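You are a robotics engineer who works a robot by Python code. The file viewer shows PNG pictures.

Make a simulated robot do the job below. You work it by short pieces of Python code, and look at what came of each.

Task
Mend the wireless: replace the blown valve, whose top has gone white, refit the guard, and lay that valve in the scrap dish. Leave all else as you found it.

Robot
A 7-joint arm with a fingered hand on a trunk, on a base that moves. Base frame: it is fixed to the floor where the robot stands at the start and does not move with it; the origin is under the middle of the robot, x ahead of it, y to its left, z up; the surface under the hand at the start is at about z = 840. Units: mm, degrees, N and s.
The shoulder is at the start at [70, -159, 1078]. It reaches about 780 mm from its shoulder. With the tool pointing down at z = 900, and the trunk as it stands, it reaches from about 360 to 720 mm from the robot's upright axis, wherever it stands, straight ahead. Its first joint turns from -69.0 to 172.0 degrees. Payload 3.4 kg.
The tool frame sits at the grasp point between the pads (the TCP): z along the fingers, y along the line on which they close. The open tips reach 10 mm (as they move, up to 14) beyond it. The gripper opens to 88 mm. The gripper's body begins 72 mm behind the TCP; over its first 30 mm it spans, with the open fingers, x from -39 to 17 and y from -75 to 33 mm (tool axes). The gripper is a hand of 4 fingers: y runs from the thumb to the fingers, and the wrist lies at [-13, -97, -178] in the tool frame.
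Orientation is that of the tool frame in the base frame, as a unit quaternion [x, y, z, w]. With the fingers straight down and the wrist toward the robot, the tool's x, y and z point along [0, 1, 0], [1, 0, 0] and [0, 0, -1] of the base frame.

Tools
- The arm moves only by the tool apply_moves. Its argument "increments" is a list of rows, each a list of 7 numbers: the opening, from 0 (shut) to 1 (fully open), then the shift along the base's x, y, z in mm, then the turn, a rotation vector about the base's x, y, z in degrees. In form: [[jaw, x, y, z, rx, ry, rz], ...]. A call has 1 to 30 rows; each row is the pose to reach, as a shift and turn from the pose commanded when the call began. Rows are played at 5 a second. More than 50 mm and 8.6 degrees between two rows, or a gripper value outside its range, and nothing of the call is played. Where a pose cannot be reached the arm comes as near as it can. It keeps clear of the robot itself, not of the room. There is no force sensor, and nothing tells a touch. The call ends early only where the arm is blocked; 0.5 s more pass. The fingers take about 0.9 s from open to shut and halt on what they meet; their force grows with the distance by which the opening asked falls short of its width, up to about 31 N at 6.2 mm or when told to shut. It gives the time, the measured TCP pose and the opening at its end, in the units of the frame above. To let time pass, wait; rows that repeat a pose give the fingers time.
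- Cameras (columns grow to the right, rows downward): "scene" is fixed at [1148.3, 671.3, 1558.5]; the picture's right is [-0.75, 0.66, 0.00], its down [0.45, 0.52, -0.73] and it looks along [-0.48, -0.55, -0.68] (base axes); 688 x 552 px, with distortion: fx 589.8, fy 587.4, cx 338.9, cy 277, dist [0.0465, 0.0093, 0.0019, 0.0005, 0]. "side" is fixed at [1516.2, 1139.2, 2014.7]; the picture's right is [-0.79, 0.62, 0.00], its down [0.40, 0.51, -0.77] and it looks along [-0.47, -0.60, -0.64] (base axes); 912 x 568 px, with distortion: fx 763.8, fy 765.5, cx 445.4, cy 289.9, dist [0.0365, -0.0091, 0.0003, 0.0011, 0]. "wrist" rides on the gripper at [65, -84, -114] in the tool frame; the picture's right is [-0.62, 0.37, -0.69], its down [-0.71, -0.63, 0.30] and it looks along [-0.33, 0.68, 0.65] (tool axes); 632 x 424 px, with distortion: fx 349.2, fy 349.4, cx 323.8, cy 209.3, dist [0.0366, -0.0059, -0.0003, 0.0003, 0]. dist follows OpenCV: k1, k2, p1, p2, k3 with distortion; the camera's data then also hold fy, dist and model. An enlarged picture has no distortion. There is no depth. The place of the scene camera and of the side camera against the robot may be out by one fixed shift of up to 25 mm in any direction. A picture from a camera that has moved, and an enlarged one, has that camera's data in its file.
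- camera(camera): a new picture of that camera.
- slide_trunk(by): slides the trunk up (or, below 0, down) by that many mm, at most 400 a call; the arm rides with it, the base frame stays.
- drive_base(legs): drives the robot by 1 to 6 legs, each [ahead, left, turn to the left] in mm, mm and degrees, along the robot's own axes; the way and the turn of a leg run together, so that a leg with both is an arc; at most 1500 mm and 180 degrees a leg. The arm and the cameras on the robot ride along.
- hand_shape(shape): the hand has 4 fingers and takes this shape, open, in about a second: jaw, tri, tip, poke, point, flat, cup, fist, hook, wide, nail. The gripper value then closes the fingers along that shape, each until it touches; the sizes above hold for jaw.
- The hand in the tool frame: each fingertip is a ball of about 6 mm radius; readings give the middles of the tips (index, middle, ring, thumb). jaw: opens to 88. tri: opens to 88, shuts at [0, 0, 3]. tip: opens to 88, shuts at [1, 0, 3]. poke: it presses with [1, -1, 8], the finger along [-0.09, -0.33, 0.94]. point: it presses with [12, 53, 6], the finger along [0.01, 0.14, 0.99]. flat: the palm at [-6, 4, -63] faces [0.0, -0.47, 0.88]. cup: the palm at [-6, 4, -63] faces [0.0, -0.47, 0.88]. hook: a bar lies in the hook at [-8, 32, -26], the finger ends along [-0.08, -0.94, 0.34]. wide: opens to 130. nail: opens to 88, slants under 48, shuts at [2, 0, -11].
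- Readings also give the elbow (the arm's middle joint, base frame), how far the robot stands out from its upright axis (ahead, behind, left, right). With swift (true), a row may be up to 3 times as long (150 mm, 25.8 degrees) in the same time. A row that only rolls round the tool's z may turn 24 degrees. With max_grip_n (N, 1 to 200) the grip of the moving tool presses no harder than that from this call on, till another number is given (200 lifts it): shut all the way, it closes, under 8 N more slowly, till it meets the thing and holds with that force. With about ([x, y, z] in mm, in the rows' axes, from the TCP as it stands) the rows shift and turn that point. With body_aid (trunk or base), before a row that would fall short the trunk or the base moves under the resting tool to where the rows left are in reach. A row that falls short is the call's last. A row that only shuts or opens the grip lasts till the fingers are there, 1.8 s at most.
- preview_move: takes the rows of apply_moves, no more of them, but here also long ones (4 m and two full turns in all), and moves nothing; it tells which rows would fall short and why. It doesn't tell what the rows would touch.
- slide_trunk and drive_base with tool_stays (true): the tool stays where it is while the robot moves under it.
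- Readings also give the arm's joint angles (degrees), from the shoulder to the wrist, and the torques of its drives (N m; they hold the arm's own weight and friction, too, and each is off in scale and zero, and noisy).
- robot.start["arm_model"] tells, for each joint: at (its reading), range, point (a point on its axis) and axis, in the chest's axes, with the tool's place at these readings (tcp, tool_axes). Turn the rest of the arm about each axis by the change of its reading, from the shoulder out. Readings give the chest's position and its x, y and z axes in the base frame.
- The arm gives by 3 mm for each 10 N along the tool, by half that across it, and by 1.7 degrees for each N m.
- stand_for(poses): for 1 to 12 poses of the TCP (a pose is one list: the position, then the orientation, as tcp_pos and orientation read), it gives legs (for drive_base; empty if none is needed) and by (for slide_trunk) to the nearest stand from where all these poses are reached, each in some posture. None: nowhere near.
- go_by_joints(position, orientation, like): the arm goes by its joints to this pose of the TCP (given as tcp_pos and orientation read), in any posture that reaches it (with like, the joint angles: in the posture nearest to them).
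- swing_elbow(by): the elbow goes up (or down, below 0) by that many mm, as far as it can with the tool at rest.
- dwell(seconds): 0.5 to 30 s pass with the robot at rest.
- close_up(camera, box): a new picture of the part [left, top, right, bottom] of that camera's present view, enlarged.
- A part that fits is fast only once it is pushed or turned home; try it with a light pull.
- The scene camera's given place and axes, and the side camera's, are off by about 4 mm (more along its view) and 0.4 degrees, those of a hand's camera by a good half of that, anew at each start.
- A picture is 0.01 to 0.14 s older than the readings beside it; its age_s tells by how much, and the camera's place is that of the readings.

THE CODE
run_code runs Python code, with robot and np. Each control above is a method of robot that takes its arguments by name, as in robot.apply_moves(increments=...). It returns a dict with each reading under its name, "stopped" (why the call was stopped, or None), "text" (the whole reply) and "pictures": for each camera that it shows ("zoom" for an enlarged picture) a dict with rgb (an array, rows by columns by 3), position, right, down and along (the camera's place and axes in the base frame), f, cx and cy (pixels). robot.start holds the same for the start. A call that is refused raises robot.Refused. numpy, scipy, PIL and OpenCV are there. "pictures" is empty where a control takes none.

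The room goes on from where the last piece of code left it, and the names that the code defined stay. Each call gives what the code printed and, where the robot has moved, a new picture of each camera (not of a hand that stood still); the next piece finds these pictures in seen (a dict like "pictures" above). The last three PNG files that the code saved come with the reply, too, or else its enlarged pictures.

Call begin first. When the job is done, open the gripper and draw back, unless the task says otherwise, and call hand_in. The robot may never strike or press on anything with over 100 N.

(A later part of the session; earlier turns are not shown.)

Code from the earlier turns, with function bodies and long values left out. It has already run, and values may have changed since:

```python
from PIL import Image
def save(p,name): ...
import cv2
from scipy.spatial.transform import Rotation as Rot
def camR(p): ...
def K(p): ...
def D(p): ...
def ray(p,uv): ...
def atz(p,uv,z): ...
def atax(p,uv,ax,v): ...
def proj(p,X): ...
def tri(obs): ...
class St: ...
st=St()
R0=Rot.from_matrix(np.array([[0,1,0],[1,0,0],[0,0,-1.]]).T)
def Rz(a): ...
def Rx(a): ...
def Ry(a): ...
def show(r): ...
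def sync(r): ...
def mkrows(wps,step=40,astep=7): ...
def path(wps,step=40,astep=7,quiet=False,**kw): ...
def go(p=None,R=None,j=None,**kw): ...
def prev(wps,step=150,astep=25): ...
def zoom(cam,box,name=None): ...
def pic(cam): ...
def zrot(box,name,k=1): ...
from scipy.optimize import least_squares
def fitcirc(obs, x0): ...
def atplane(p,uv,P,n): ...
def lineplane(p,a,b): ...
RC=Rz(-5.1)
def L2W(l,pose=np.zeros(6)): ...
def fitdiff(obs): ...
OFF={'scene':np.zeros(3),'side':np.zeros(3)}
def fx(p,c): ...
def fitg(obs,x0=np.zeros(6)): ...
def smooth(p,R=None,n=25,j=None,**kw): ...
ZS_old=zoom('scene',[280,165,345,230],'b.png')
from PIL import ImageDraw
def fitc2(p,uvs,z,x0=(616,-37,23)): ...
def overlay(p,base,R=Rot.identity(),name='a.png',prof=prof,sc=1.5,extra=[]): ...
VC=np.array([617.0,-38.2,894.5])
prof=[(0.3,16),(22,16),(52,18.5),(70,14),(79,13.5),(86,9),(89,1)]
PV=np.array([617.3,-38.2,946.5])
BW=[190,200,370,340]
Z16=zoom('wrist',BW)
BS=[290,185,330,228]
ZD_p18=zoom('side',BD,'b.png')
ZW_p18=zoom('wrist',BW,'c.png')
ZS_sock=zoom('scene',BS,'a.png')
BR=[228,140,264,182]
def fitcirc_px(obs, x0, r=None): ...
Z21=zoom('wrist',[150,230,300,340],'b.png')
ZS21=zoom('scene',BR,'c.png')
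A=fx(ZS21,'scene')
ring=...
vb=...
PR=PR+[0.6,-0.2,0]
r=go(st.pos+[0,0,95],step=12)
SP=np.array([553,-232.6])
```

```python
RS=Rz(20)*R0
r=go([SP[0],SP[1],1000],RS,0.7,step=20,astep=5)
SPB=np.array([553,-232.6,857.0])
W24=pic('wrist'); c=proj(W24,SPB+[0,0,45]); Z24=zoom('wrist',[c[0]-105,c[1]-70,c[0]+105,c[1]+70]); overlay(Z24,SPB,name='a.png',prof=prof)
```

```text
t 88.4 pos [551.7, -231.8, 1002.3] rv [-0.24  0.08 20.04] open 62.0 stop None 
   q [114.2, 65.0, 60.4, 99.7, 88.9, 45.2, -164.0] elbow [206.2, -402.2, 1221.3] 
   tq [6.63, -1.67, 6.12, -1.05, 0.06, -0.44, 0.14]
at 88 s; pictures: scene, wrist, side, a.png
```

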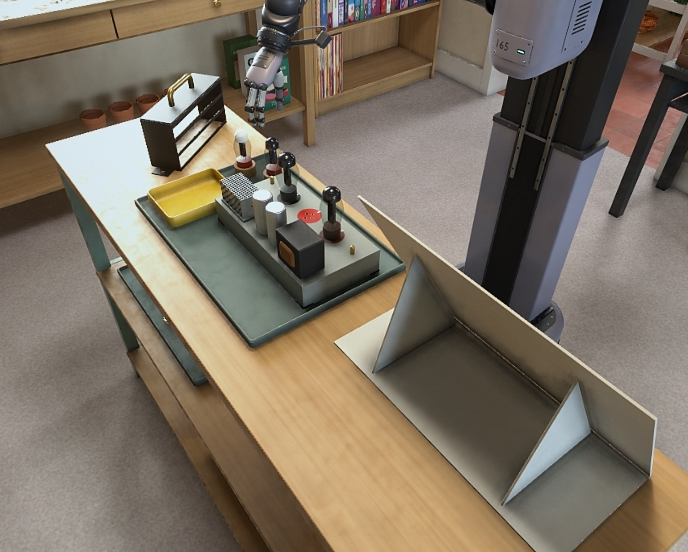

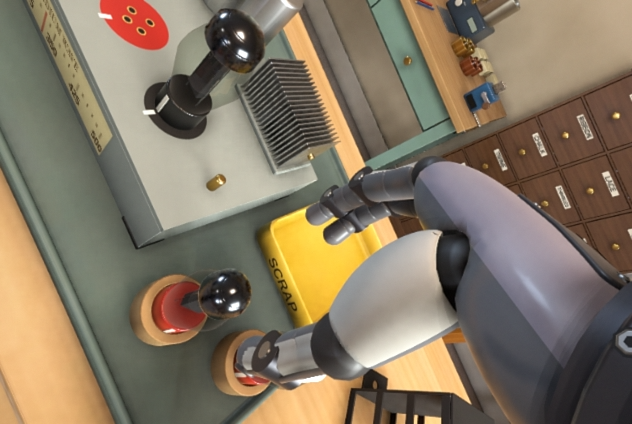

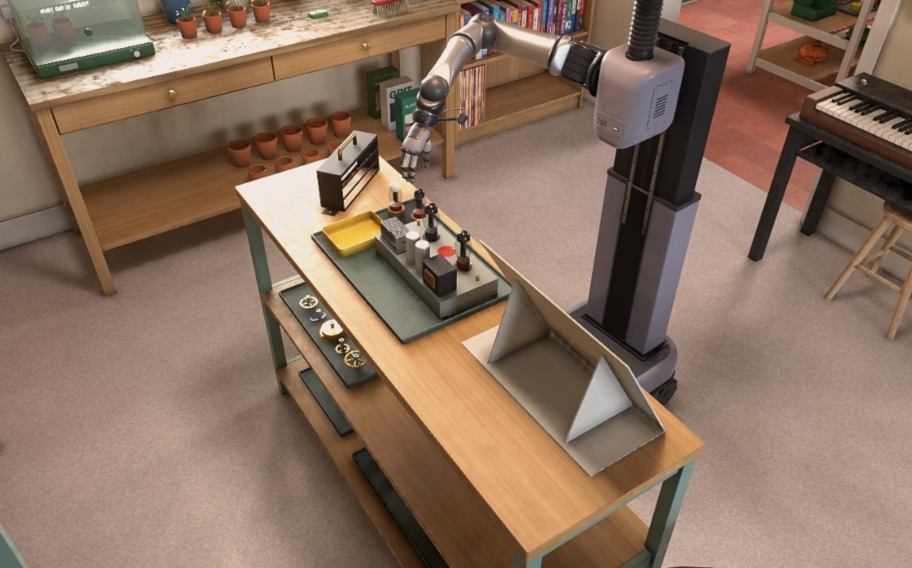

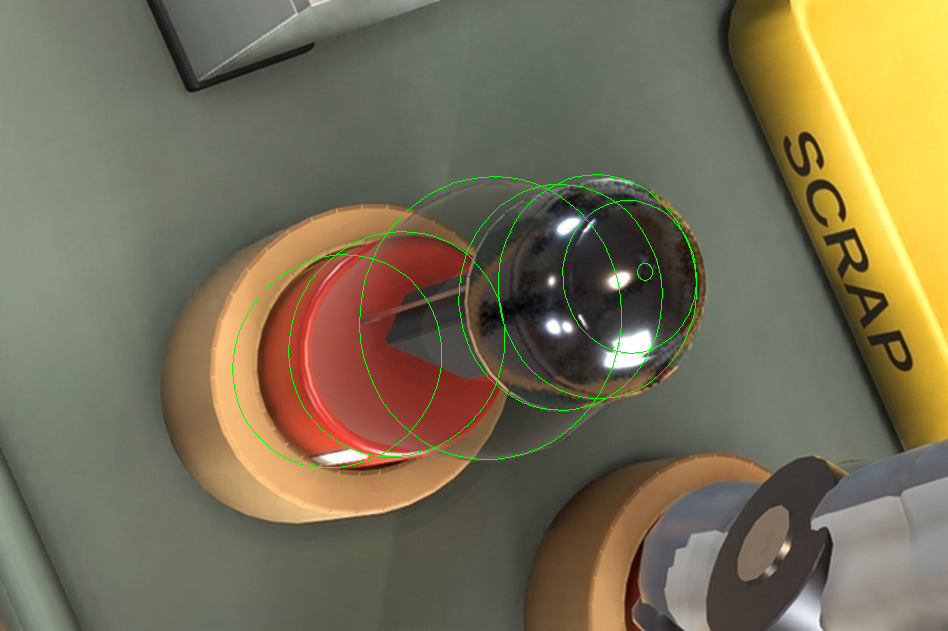

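```python
PS=np.array([553.3,-233.2,909.0]); r=go(PS,step=8)
Z25=zoom('wrist',BW,'a.png'); save(Z16,'b.png')
bl=(Z25['rgb'].astype(float)*0.5+Z16['rgb']*0.5).astype(np.uint8); Image.fromarray(bl).resize((1264,842),Image.LANCZOS).save('c.png')
```

```text
t 91.2 pos [553.1, -232.1, 909.4] rv [-0.16  0.16 20.04] open 62.0 stop None 
   q [104.5, 62.0, 55.1, 96.9, 80.7, 31.9, -158.7] elbow [221.3, -397.8, 1198.5] 
   tq [6.34, -1.42, 5.67, -1.2, -0.01, -0.57, 0.14]
at 91 s; pictures: scene, wrist, side, a.png, b.png, c.png
```

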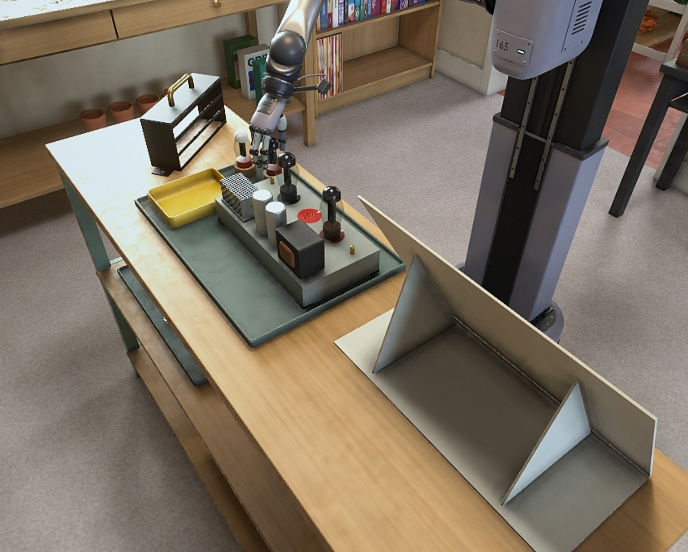

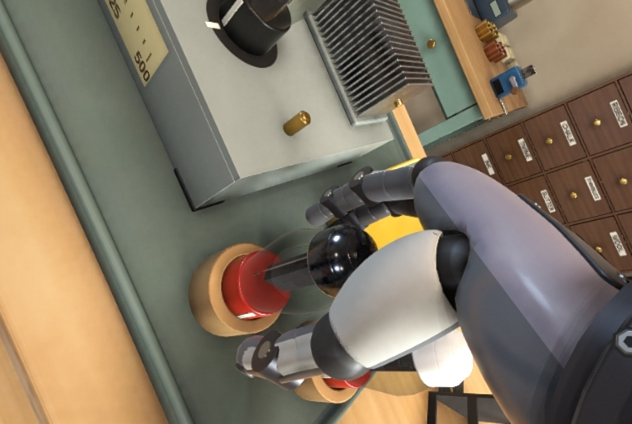

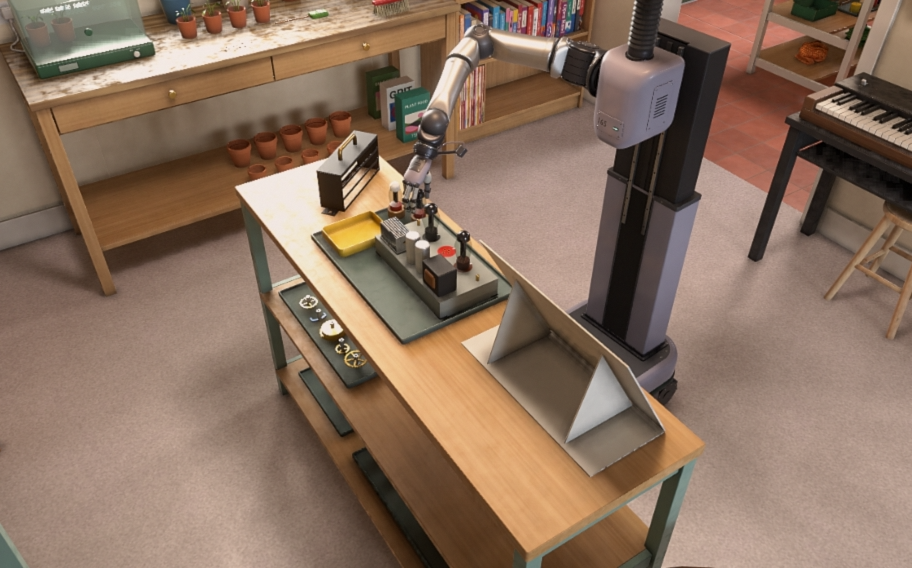

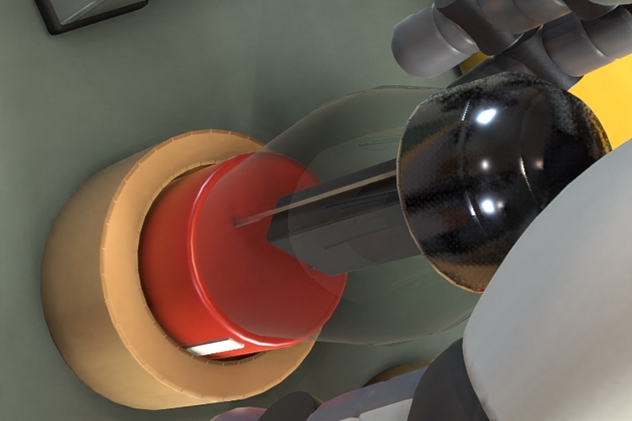

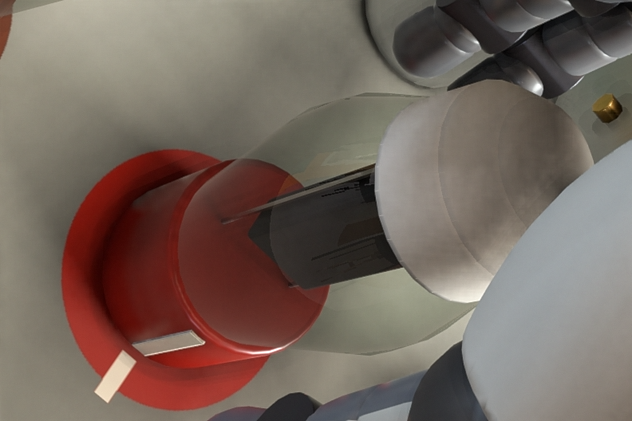

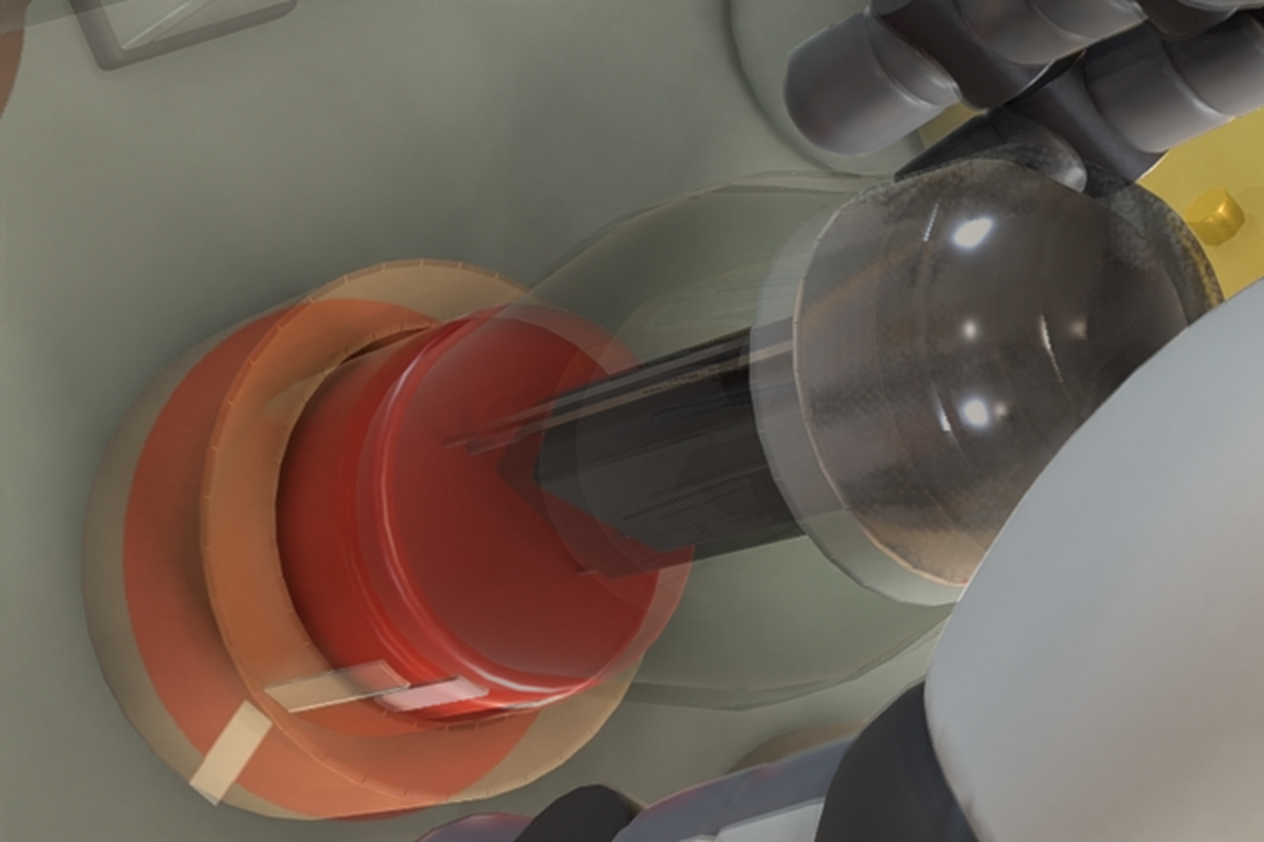

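```python
PS=PS+RS.apply([-1.5,1.9,-1.5]); r=go(PS)
Z26=zoom('wrist',BW)
bl=(Z26['rgb'].astype(float)*0.5+Z16['rgb']*0.5).astype(np.uint8); Image.fromarray(bl).resize((1264,842),Image.LANCZOS).save('c.png')
zoom('scene',[240,120,310,185],'a.png'); zoom('side',[385,170,445,225],'b.png');
```

```text
t 91.7 pos [554.8, -233.3, 909.4] rv [-0.08  0.24 19.79] open 62.0 stop None 
   q [104.5, 61.7, 55.2, 96.3, 81.5, 32.0, -159.4] elbow [223.0, -393.7, 1198.4] 
   tq [7.08, -1.52, 5.88, -1.18, 0.1, -0.45, 0.05]
at 92 s; pictures: scene, wrist, side, c.png, a.png, b.png
```

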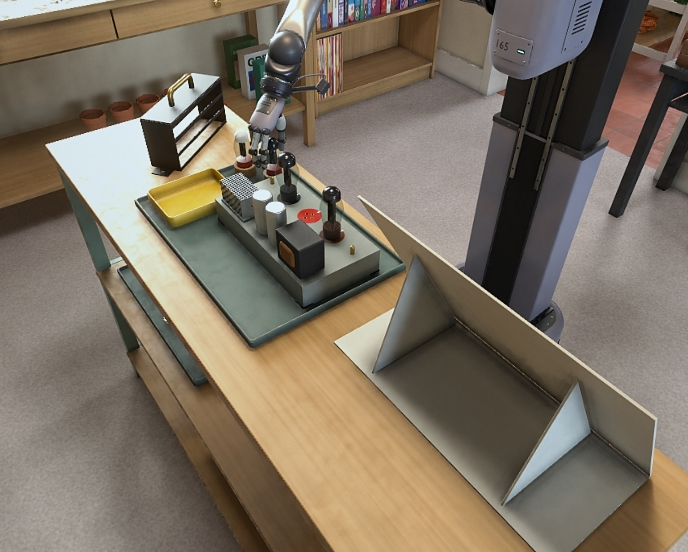

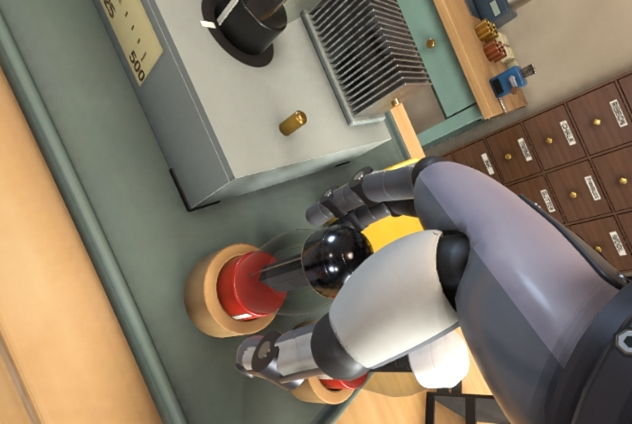

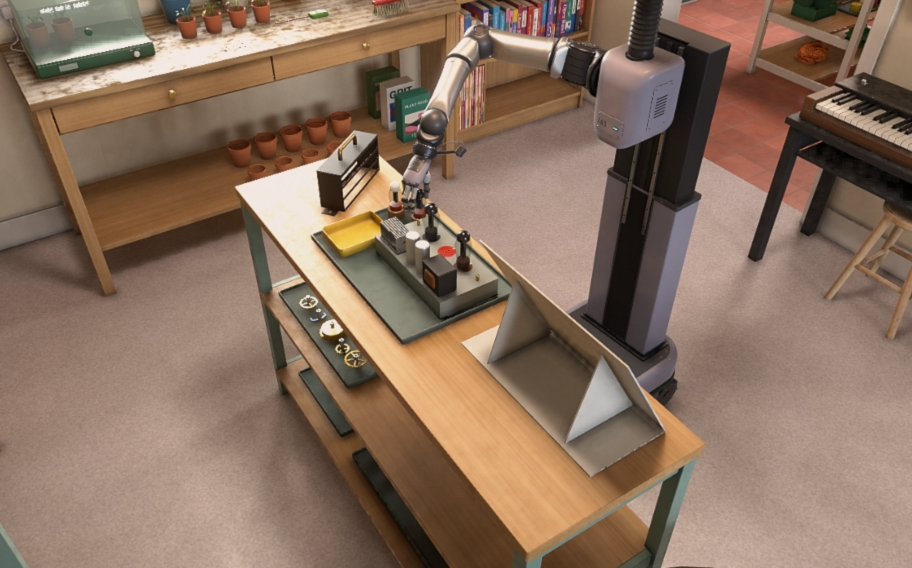

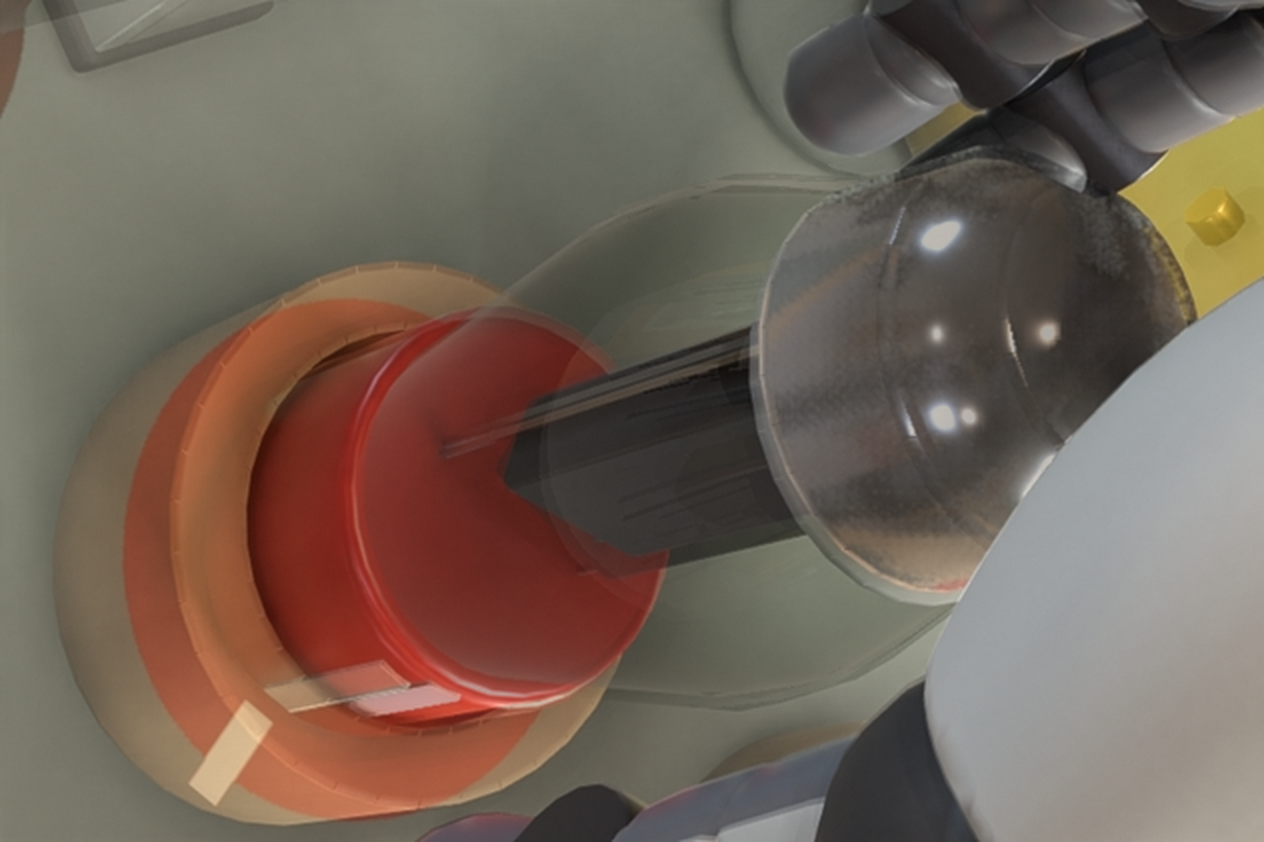

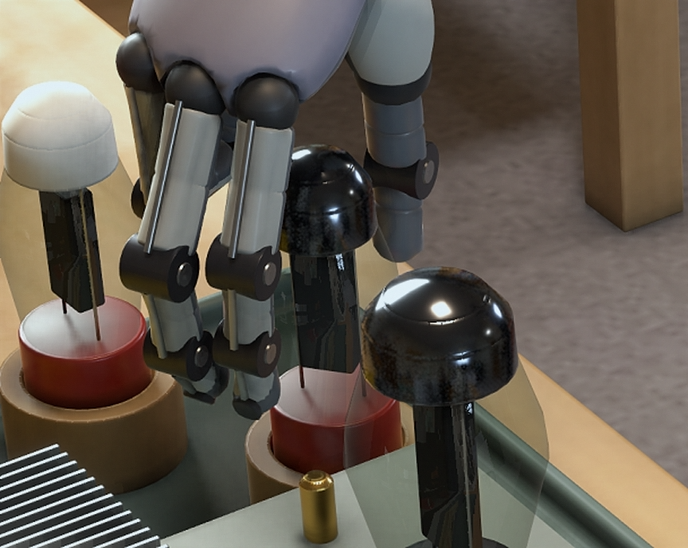

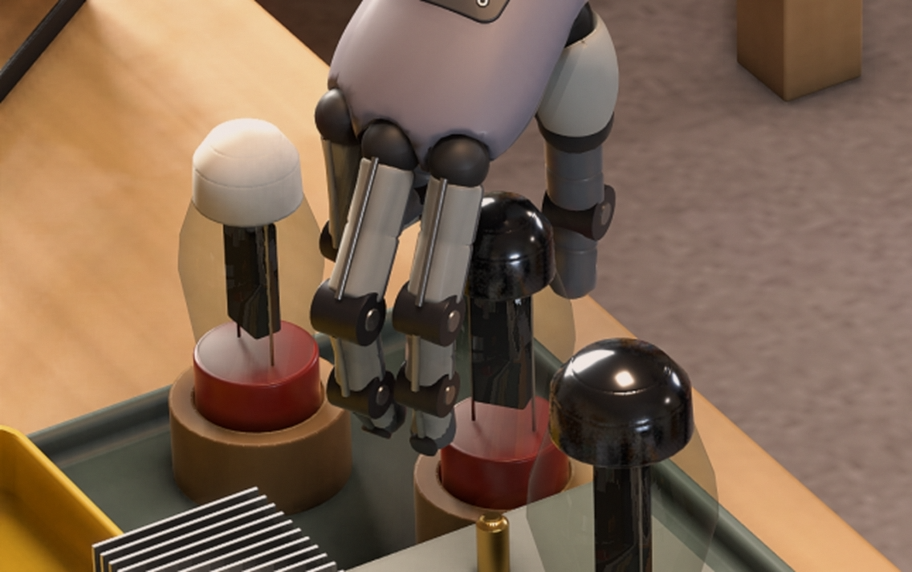

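```python
r=go(j=0.5,quiet=True)
r=go(j=0.0,max_grip_n=18); print(r['fingertips'])
r=robot.dwell(seconds=1.0); print(r['fingertips'])
Z27=zoom('wrist',BW,'a.png')
r=go(PS+[0,0,30],step=3); print(r['fingertips'])
Z28=zoom('wrist',BW,'b.png')
bl=(Z28['rgb'].astype(float)*0.5+ZW_p18['rgb']*0.5).astype(np.uint8); Image.fromarray(bl).resize((1264,842),Image.LANCZOS).save('c.png')
```

```text
t 94.2 pos [554.9, -233.3, 909.7] rv [-0.16  0.16 20.04] open 29.3 stop None 
   q [104.5, 61.7, 55.2, 96.3, 81.4, 32.0, -159.4] elbow [223.0, -393.7, 1198.4] 
   tq [6.65, -1.22, 5.68, -0.97, 0.05, -0.48, 0.09]
[[6.1, 21.7, 2.9], [-8.6, 17.9, 3.1], [-20.9, -5.4, -46.9], [-0.3, -24.0, 2.3]]
[[6.5, 20.8, 3.1], [-7.2, 15.7, 2.9], [-20.9, -4.9, -53.7], [-0.2, -21.4, 1.8]]
t 97.6 pos [554.6, -233.8, 940.0] rv [-0.16  0.   19.95] open 26.4 stop None 
   q [108.3, 63.1, 56.2, 97.9, 84.2, 36.1, -161.3] elbow [215.1, -397.2, 1206.0] 
   tq [6.9, -1.79, 6.27, -1.27, 0.12, -0.47, 0.06]
[[7.6, 19.9, 3.2], [-6.9, 15.4, 1.7], [-21.3, -4.4, -54.8], [-0.2, -21.4, 1.8]]
at 98 s; pictures: scene, wrist, side, a.png, b.png, c.png
```

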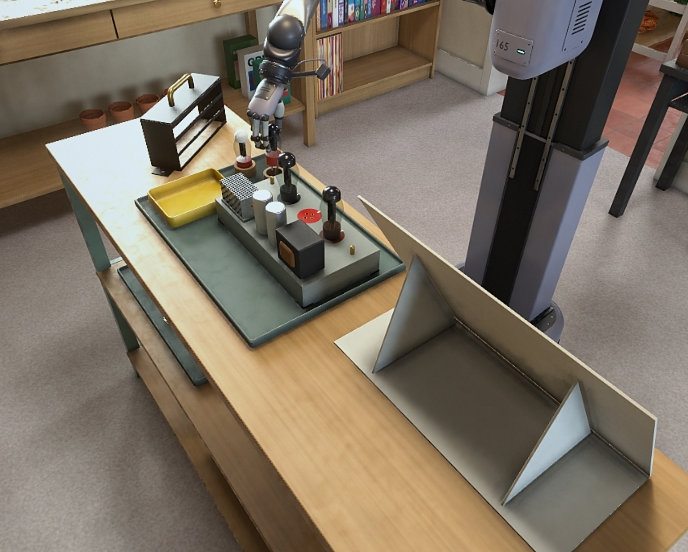

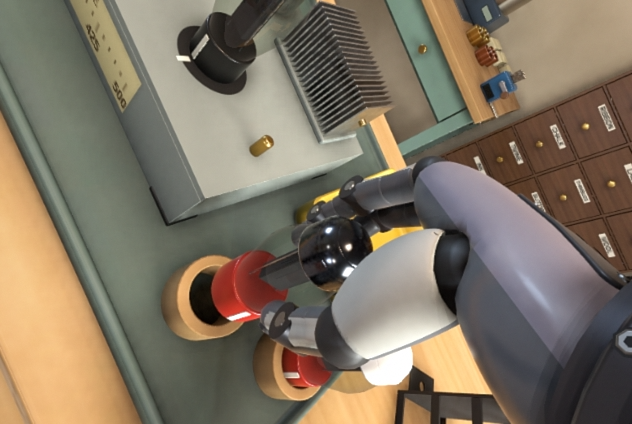

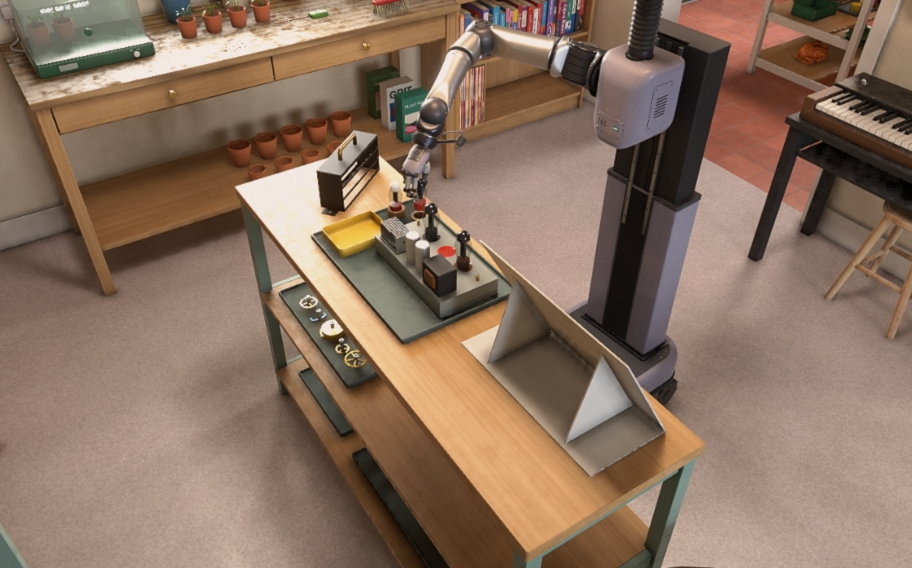

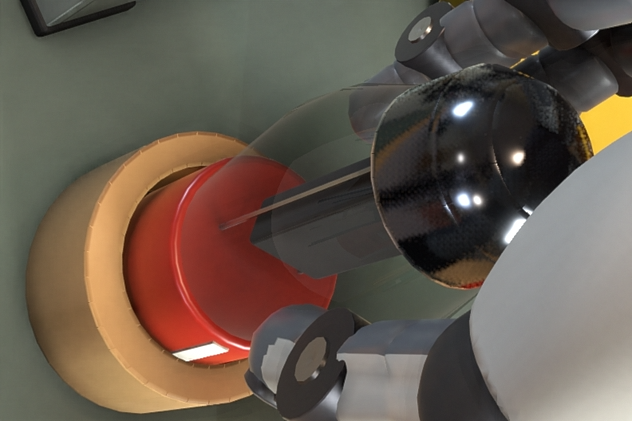

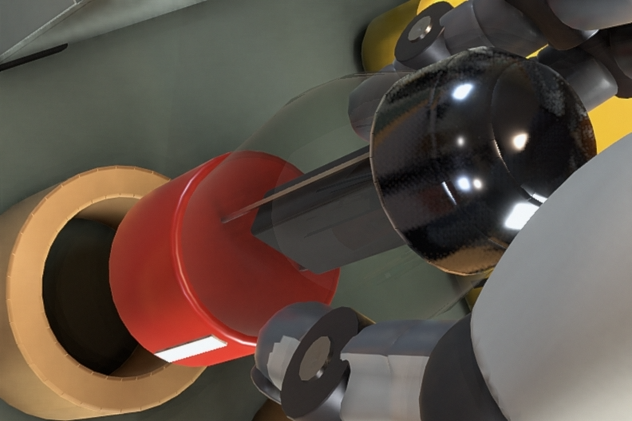

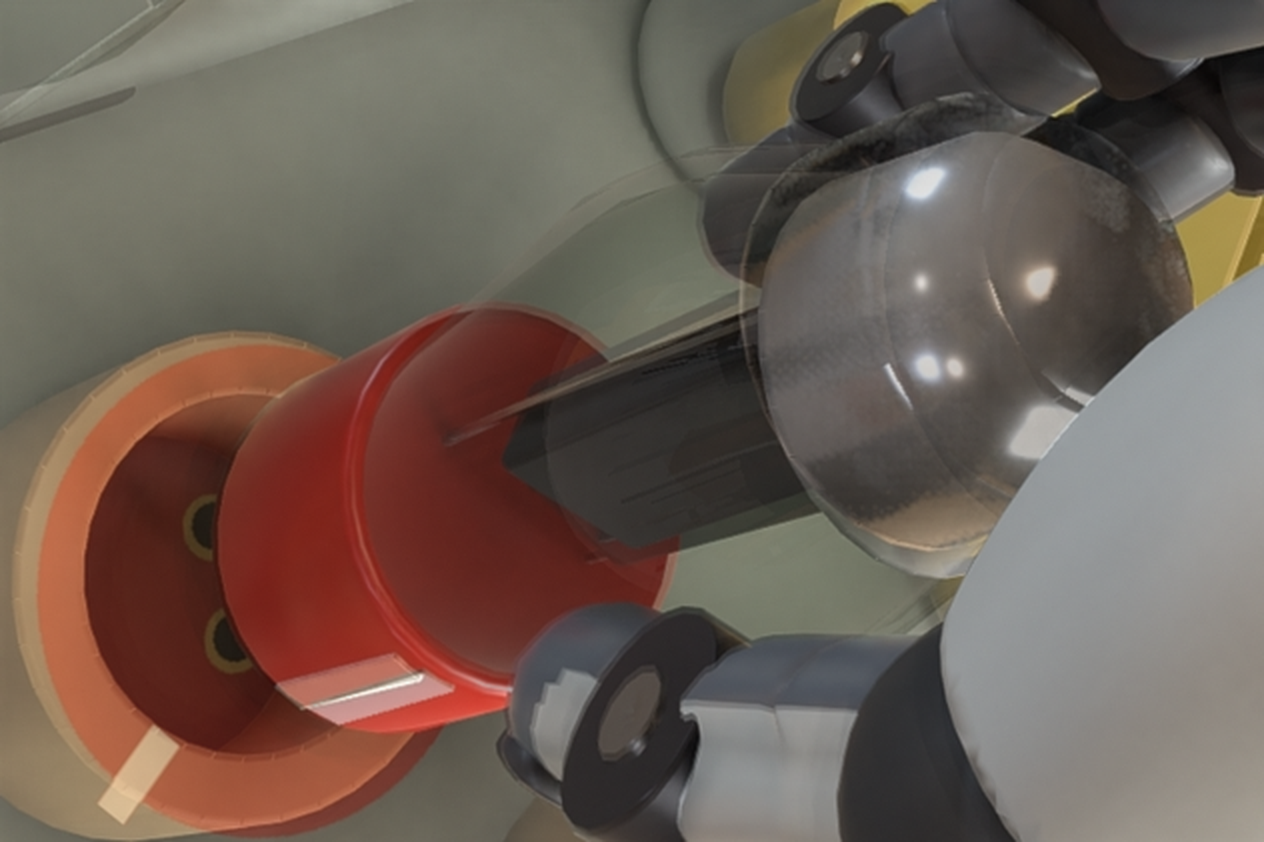

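```python
r=smooth([PS[0],PS[1],1075],Rz(10)*R0,n=12)
RI=Rz(-20)*R0
r=smooth([PV[0],PV[1],1075],RI,n=16)
r=smooth([PV[0],PV[1],PV[2]+24],RI,n=12); print(r['fingertips'])
BS2=[280,155,345,230]; BD2=[418,205,480,262]
Z29=zoom('wrist',[165,190,375,350],'a.png'); ZS29=zoom('scene',BS2,'b.png'); ZS29b=zoom('scene',BS,'c.png')
```

```text
t 100.4 pos [556.2, -234.3, 1074.7] rv [0.08 0.24 9.98] open 26.0 stop None 
   q [119.6, 64.0, 65.8, 99.9, 86.4, 57.1, -151.9] elbow [206.0, -400.1, 1244.4] 
   tq [6.81, -2.62, 6.49, -1.6, 0.05, -0.48, 0.05]
t 104.6 pos [617.5, -38.6, 1074.2] rv [ -0.16   0.16 -20.2 ] open 25.8 stop None 
   q [114.3, 20.0, 67.0, 78.8, 78.4, 72.9, -99.1] elbow [321.3, -229.1, 1285.2] 
   tq [9.34, -0.11, 5.21, -2.25, -0.18, -0.1, 0.15]
t 107.5 pos [619.1, -39.9, 971.1] rv [ -0.16   0.16 -20.2 ] open 25.6 stop None 
   q [105.5, 18.5, 60.7, 80.0, 69.9, 64.7, -89.7] elbow [339.7, -223.0, 1245.7] 
   tq [9.24, -0.15, 5.07, -1.86, -0.29, -0.06, 0.15]
[[7.6, 19.1, 3.0], [-6.3, 16.2, 3.3], [-21.3, -4.4, -54.8], [-0.2, -21.4, 1.8]]
at 108 s; pictures: scene, wrist, side, a.png, b.png, c.png
```

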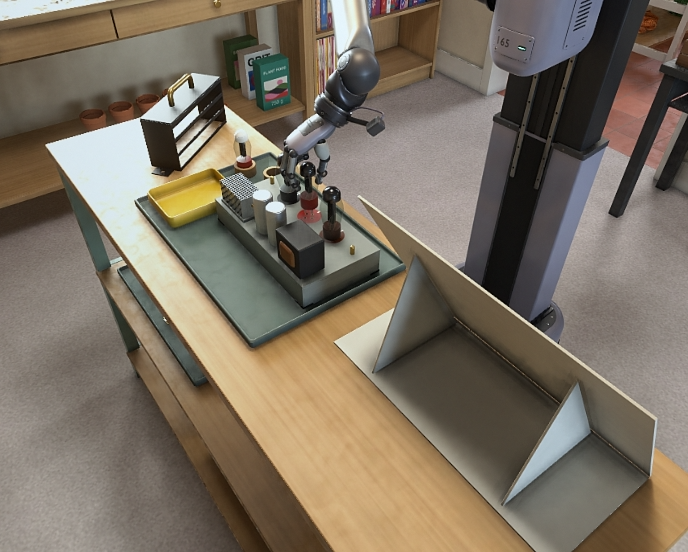

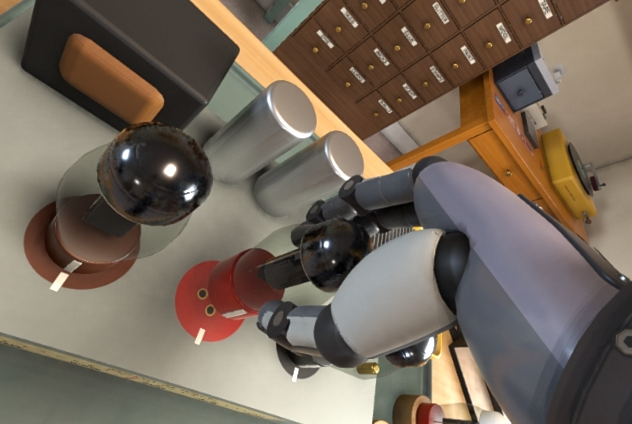

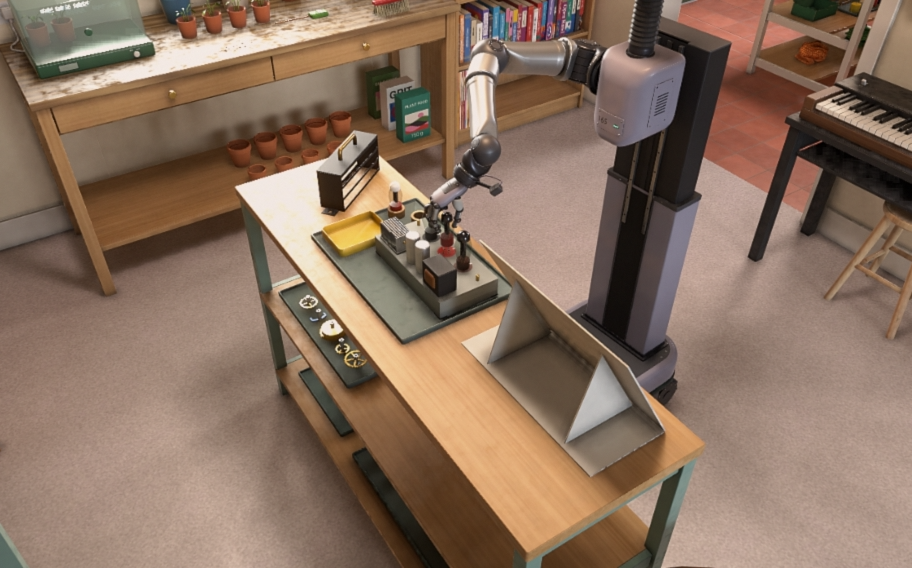

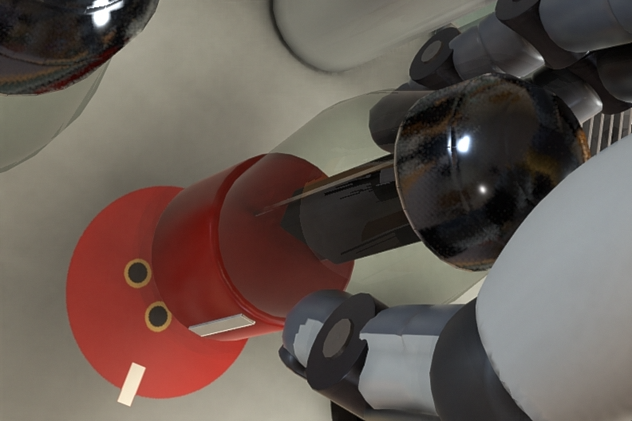

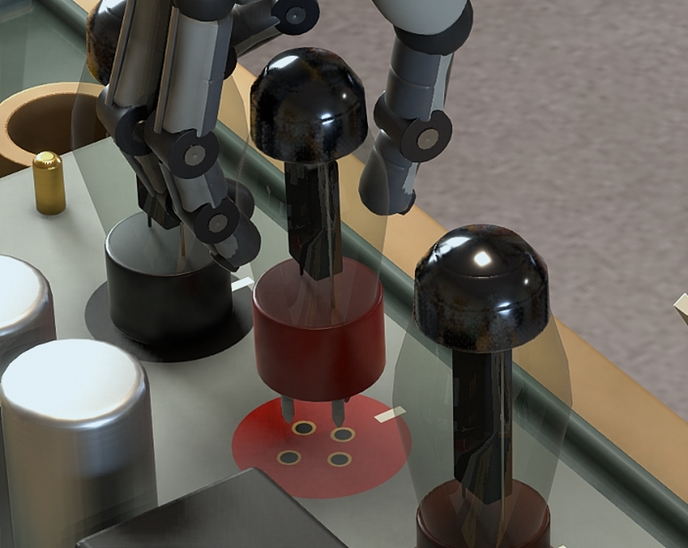

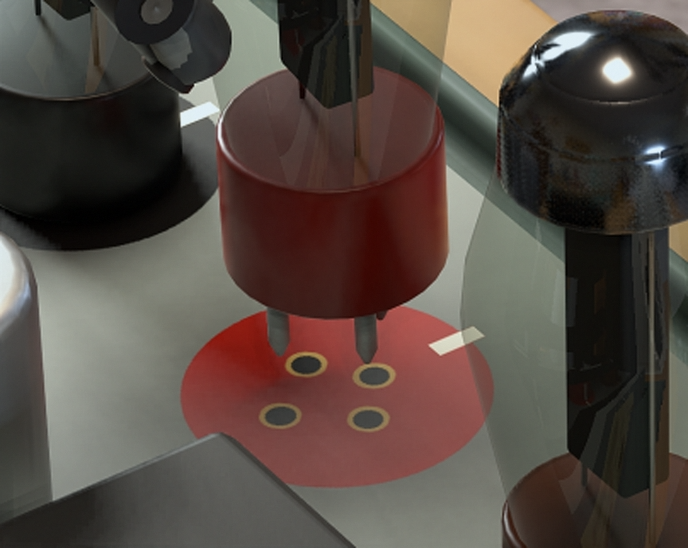

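```python
Z30=zoom('wrist',BW)
r=robot.dwell(seconds=3); print(r['fingertips'])
Z31=zoom('wrist',BW)
def blend(a,b,name):
    g=lambda p:cv2.cvtColor(p['rgb'],cv2.COLOR_RGB2GRAY).astype(float)
    A,B=g(a),g(b); A=(A/255)**0.6*255;B=(B/255)**0.6*255
    im=np.dstack([A,B,B]).astype(np.uint8); Image.fromarray(im).resize((im.shape[1]*3//2,im.shape[0]*3//2),Image.LANCZOS).save(name)
blend(Z28,Z30,'a.png'); blend(Z30,Z31,'b.png'); save(Z31,'c.png')
```

```text
[[7.1, 18.9, 2.9], [-6.3, 16.2, 3.3], [-21.3, -4.4, -54.8], [-0.2, -21.4, 1.8]]
at 111 s; pictures: scene, wrist, side, a.png, b.png, c.png
```

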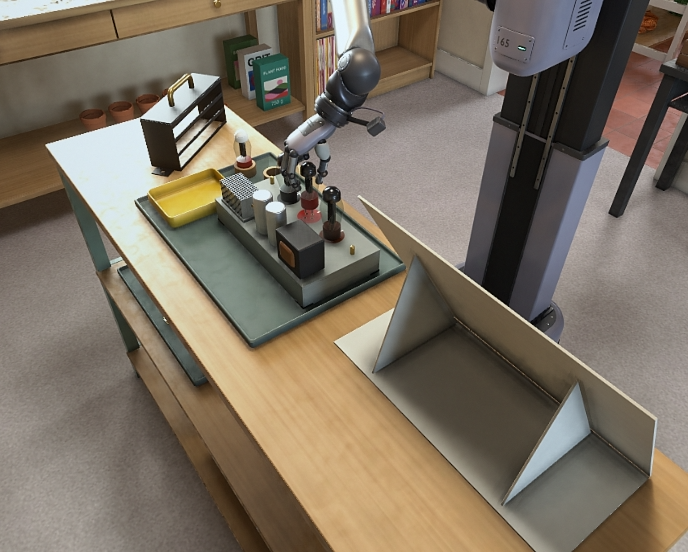

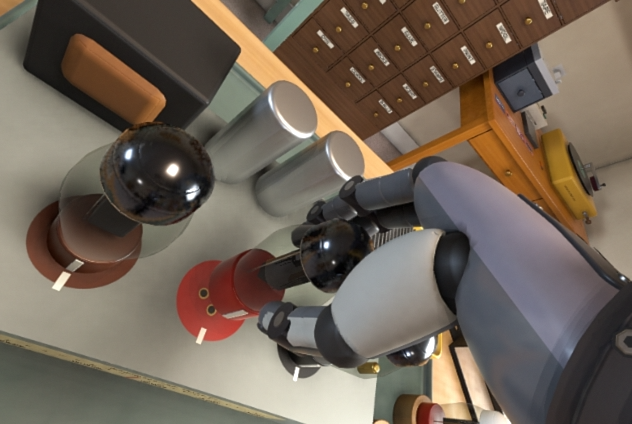

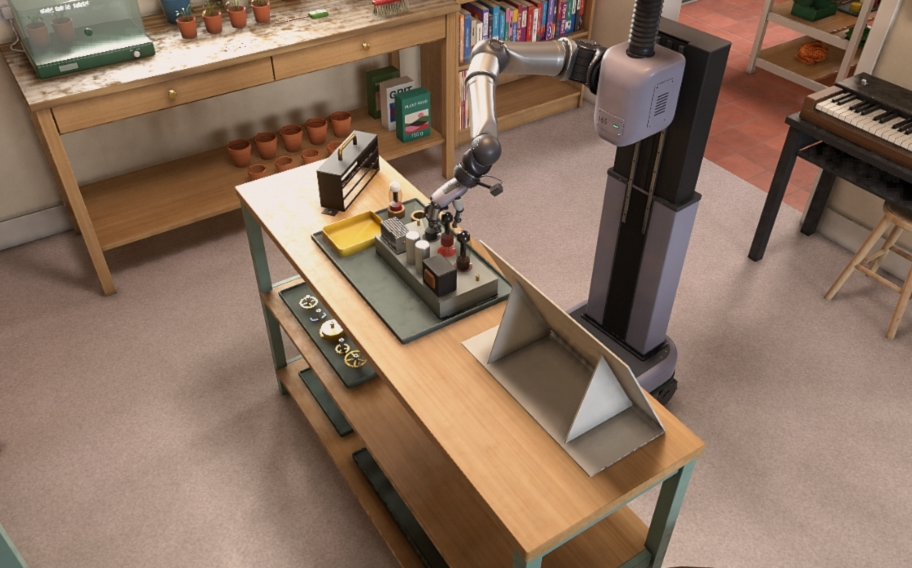

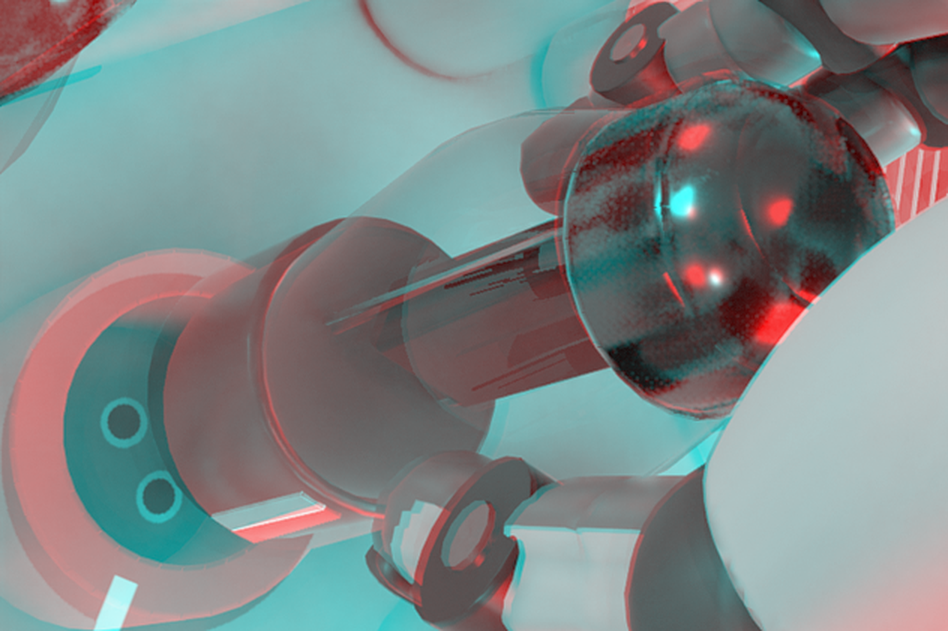

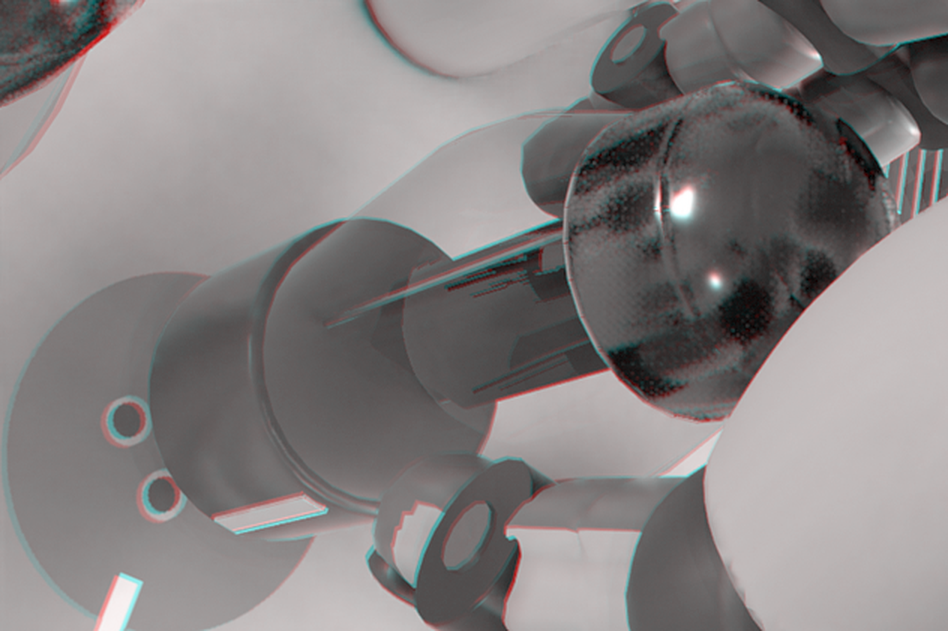

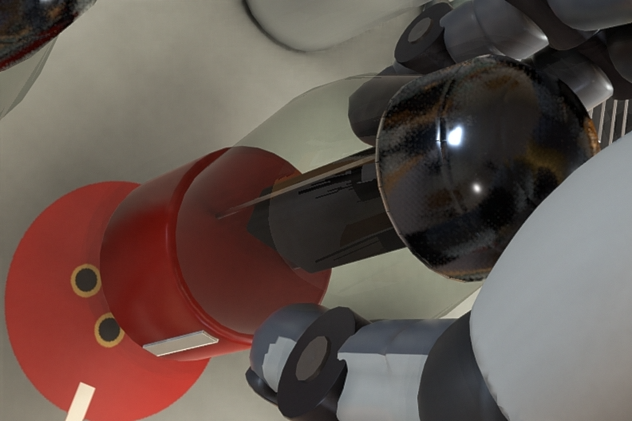

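```python
from scipy.ndimage import map_coordinates, gaussian_filter
HOLES=np.array([[0,8,0],[9.8,0,0],[-6.4,0,0],[0,-8,0.]])
def S2W(l): return VC+RC.apply(np.array(l,float))
def V2W(l,x): return S2W(Rot.from_rotvec(x[3:6],degrees=True).apply(np.array(l,float))+x[:3])
def circ(h,r_,a0,a1,n=16):
    a=np.radians(np.linspace(a0,a1,n)); return np.c_[r_*np.cos(a),r_*np.sin(a),h+0*a]
def snap(p,uv,nrm,w=5):
    im=p.setdefault('_g',gaussian_filter(np.sqrt(p['rgb'].astype(float)),(1,1,0)))
    ts=np.arange(-w,w+.01,.25); out=[];wt=[]
    for q,n in zip(uv,nrm):
        t_=np.array([-n[1],n[0]]); acc=0
        for o in (-2,0,2):
            P=q+o*t_+ts[:,None]*n
            acc=acc+np.stack([map_coordinates(im[:,:,k],[P[:,1],P[:,0]],order=1,mode='nearest') for k in range(3)],1)
        g=np.linalg.norm(np.gradient(acc,axis=0),axis=1); i=g.argmax(); out.append(q+ts[i]*n); wt.append(g[i])
    return np.array(out),np.array(wt)
def normals(uv):
    t_=np.gradient(uv,axis=0); t_/=np.linalg.norm(t_,axis=1)[:,None]; return np.c_[t_[:,1],-t_[:,0]]
def camaz(p):
    v=RC.inv().apply(np.array(p['position'])-VC); return np.degrees(np.arctan2(v[1],v[0]))
def alignsock(p,arcs,w=(14,5,3)):
    # shift the camera across its view so that the socket's disc matches
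    q=dict(p); q.pop('_g',None); p0=np.array(p['position'],float); v=VC-p0; v/=np.linalg.norm(v); e1=np.cross(v,[0,0,1]); e1/=np.linalg.norm(e1); e2=np.cross(v,e1); x=np.zeros(2)
    for ww in w:
        data=[]
        for a0,a1 in arcs:
            P=S2W(circ(0,22.5,a0,a1)); uv=proj(q,P); n=normals(uv); s_,wt=snap(q,uv,n,ww); data.append((P,s_,n))
        def f(x):
            q['position']=p0+x[0]*e1+x[1]*e2; return np.concatenate([((proj(q,P)-s_)*n).sum(1) for P,s_,n in data])
        so=least_squares(f,x,loss='soft_l1'); x=so.x; f(x)
    q['_al']=(x,np.sqrt(np.mean(so.fun**2))); return q
def draw(p,curves,name,sc=1.5,pts=[]):
    im=Image.fromarray((255*(p['rgb']/255.)**0.7).astype(np.uint8)); im=im.resize((int(im.width*sc),int(im.height*sc)),Image.LANCZOS); dr=ImageDraw.Draw(im)
    for P in curves:
        for u,v in np.atleast_2d((proj(p,P)+0.5)*sc-0.5): dr.ellipse([u-1,v-1,u+1,v+1],fill=(0,255,0))
    for uv in pts:
        for u,v in (np.atleast_2d(uv)+0.5)*sc-0.5: dr.ellipse([u-1,v-1,u+1,v+1],fill=(0,255,255))
    im.save(name)
# set the fixed cameras on the socket's holes
def setoff(c,p,uvs):
    o=OFF[c].copy(); v=VC-p['position']; v/=np.linalg.norm(v)
    def f(x): OFF[c]=o+x; return np.r_[(proj(fx(p,c),S2W(HOLES))-uvs).ravel(),10*(x@v)]
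    so=least_squares(f,np.zeros(3)); f(so.x); print(c,OFF[c],np.round(so.fun,1))
OFFG={k:v.copy() for k,v in OFF.items()}
setoff('scene',ZS_sock,np.array([(368,419),(281,416),(374,376),(306,364)]))
setoff('side',ZD_p18,np.array([(471,443),(388,438),(477,402),(413,390)]))
A=alignsock(Z16,[(70,230)]); print(A['_al'],camaz(A))
B=fx(ZS_old,'scene'); print(camaz(B))
MP=dict(rb=15.9,hb=0.8,ht=21.5,rd=14.2,hd=67.5,rm=16.3,m0=1.5,m1=16,mw=1.5)
def mark(m): return np.array([[-m['rm'],m['mw'],m['m0']],[-m['rm'],-m['mw'],m['m0']],[-m['rm'],m['mw'],m['m1']],[-m['rm'],-m['mw'],m['m1']]])
def curves(p,m,kind):
    az=camaz(p); v=RC.inv().apply(np.array(p['position'])-VC); dd=np.hypot(v[0],v[1]); t_=np.degrees(np.arccos(m['rb']/dd))
    def sil(a,h0,h1): a=np.radians(a); h=np.linspace(h0,h1,10); return np.c_[m['rb']*np.cos(a)+0*h,m['rb']*np.sin(a)+0*h,h]
    if kind=='w': return [circ(m['hb'],m['rb'],az-70,az+25),sil(az-t_,4,19),circ(m['hd'],m['rd'],az-75,az+60),circ(m['ht'],m['rb'],az-175,az-100)]
    return [circ(m['hb'],m['rb'],az-65,az+65),sil(az-t_,4,19),sil(az+t_,4,19),circ(m['hd'],m['rd'],az-80,az+80)]
x0=np.zeros(6)
draw(A,[V2W(c,x0) for c in curves(A,MP,'w')]+[V2W(mark(MP),x0),S2W(circ(0,22.5,70,230))],'a.png')
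draw(B,[V2W(c,x0) for c in curves(B,MP,'s')]+[S2W(circ(0,22.5,0,360,40))],'b.png')
```

```text
scene [ -4.14 -23.68  -9.24] [ 0.3 -0.  -0.6 -0.  -0.  -0.3  0.3  0.4 -0. ]
side [  8.76 -20.14  -6.06] [-0.5  0.1 -0.1 -0.5  0.1  0.6  0.5 -0.2  0. ]
(array([-0.09, -0.65]), np.float64(0.07719522554522729)) 142.6568445149339
57.552197007929394
at 111 s; pictures: a.png, b.png
```

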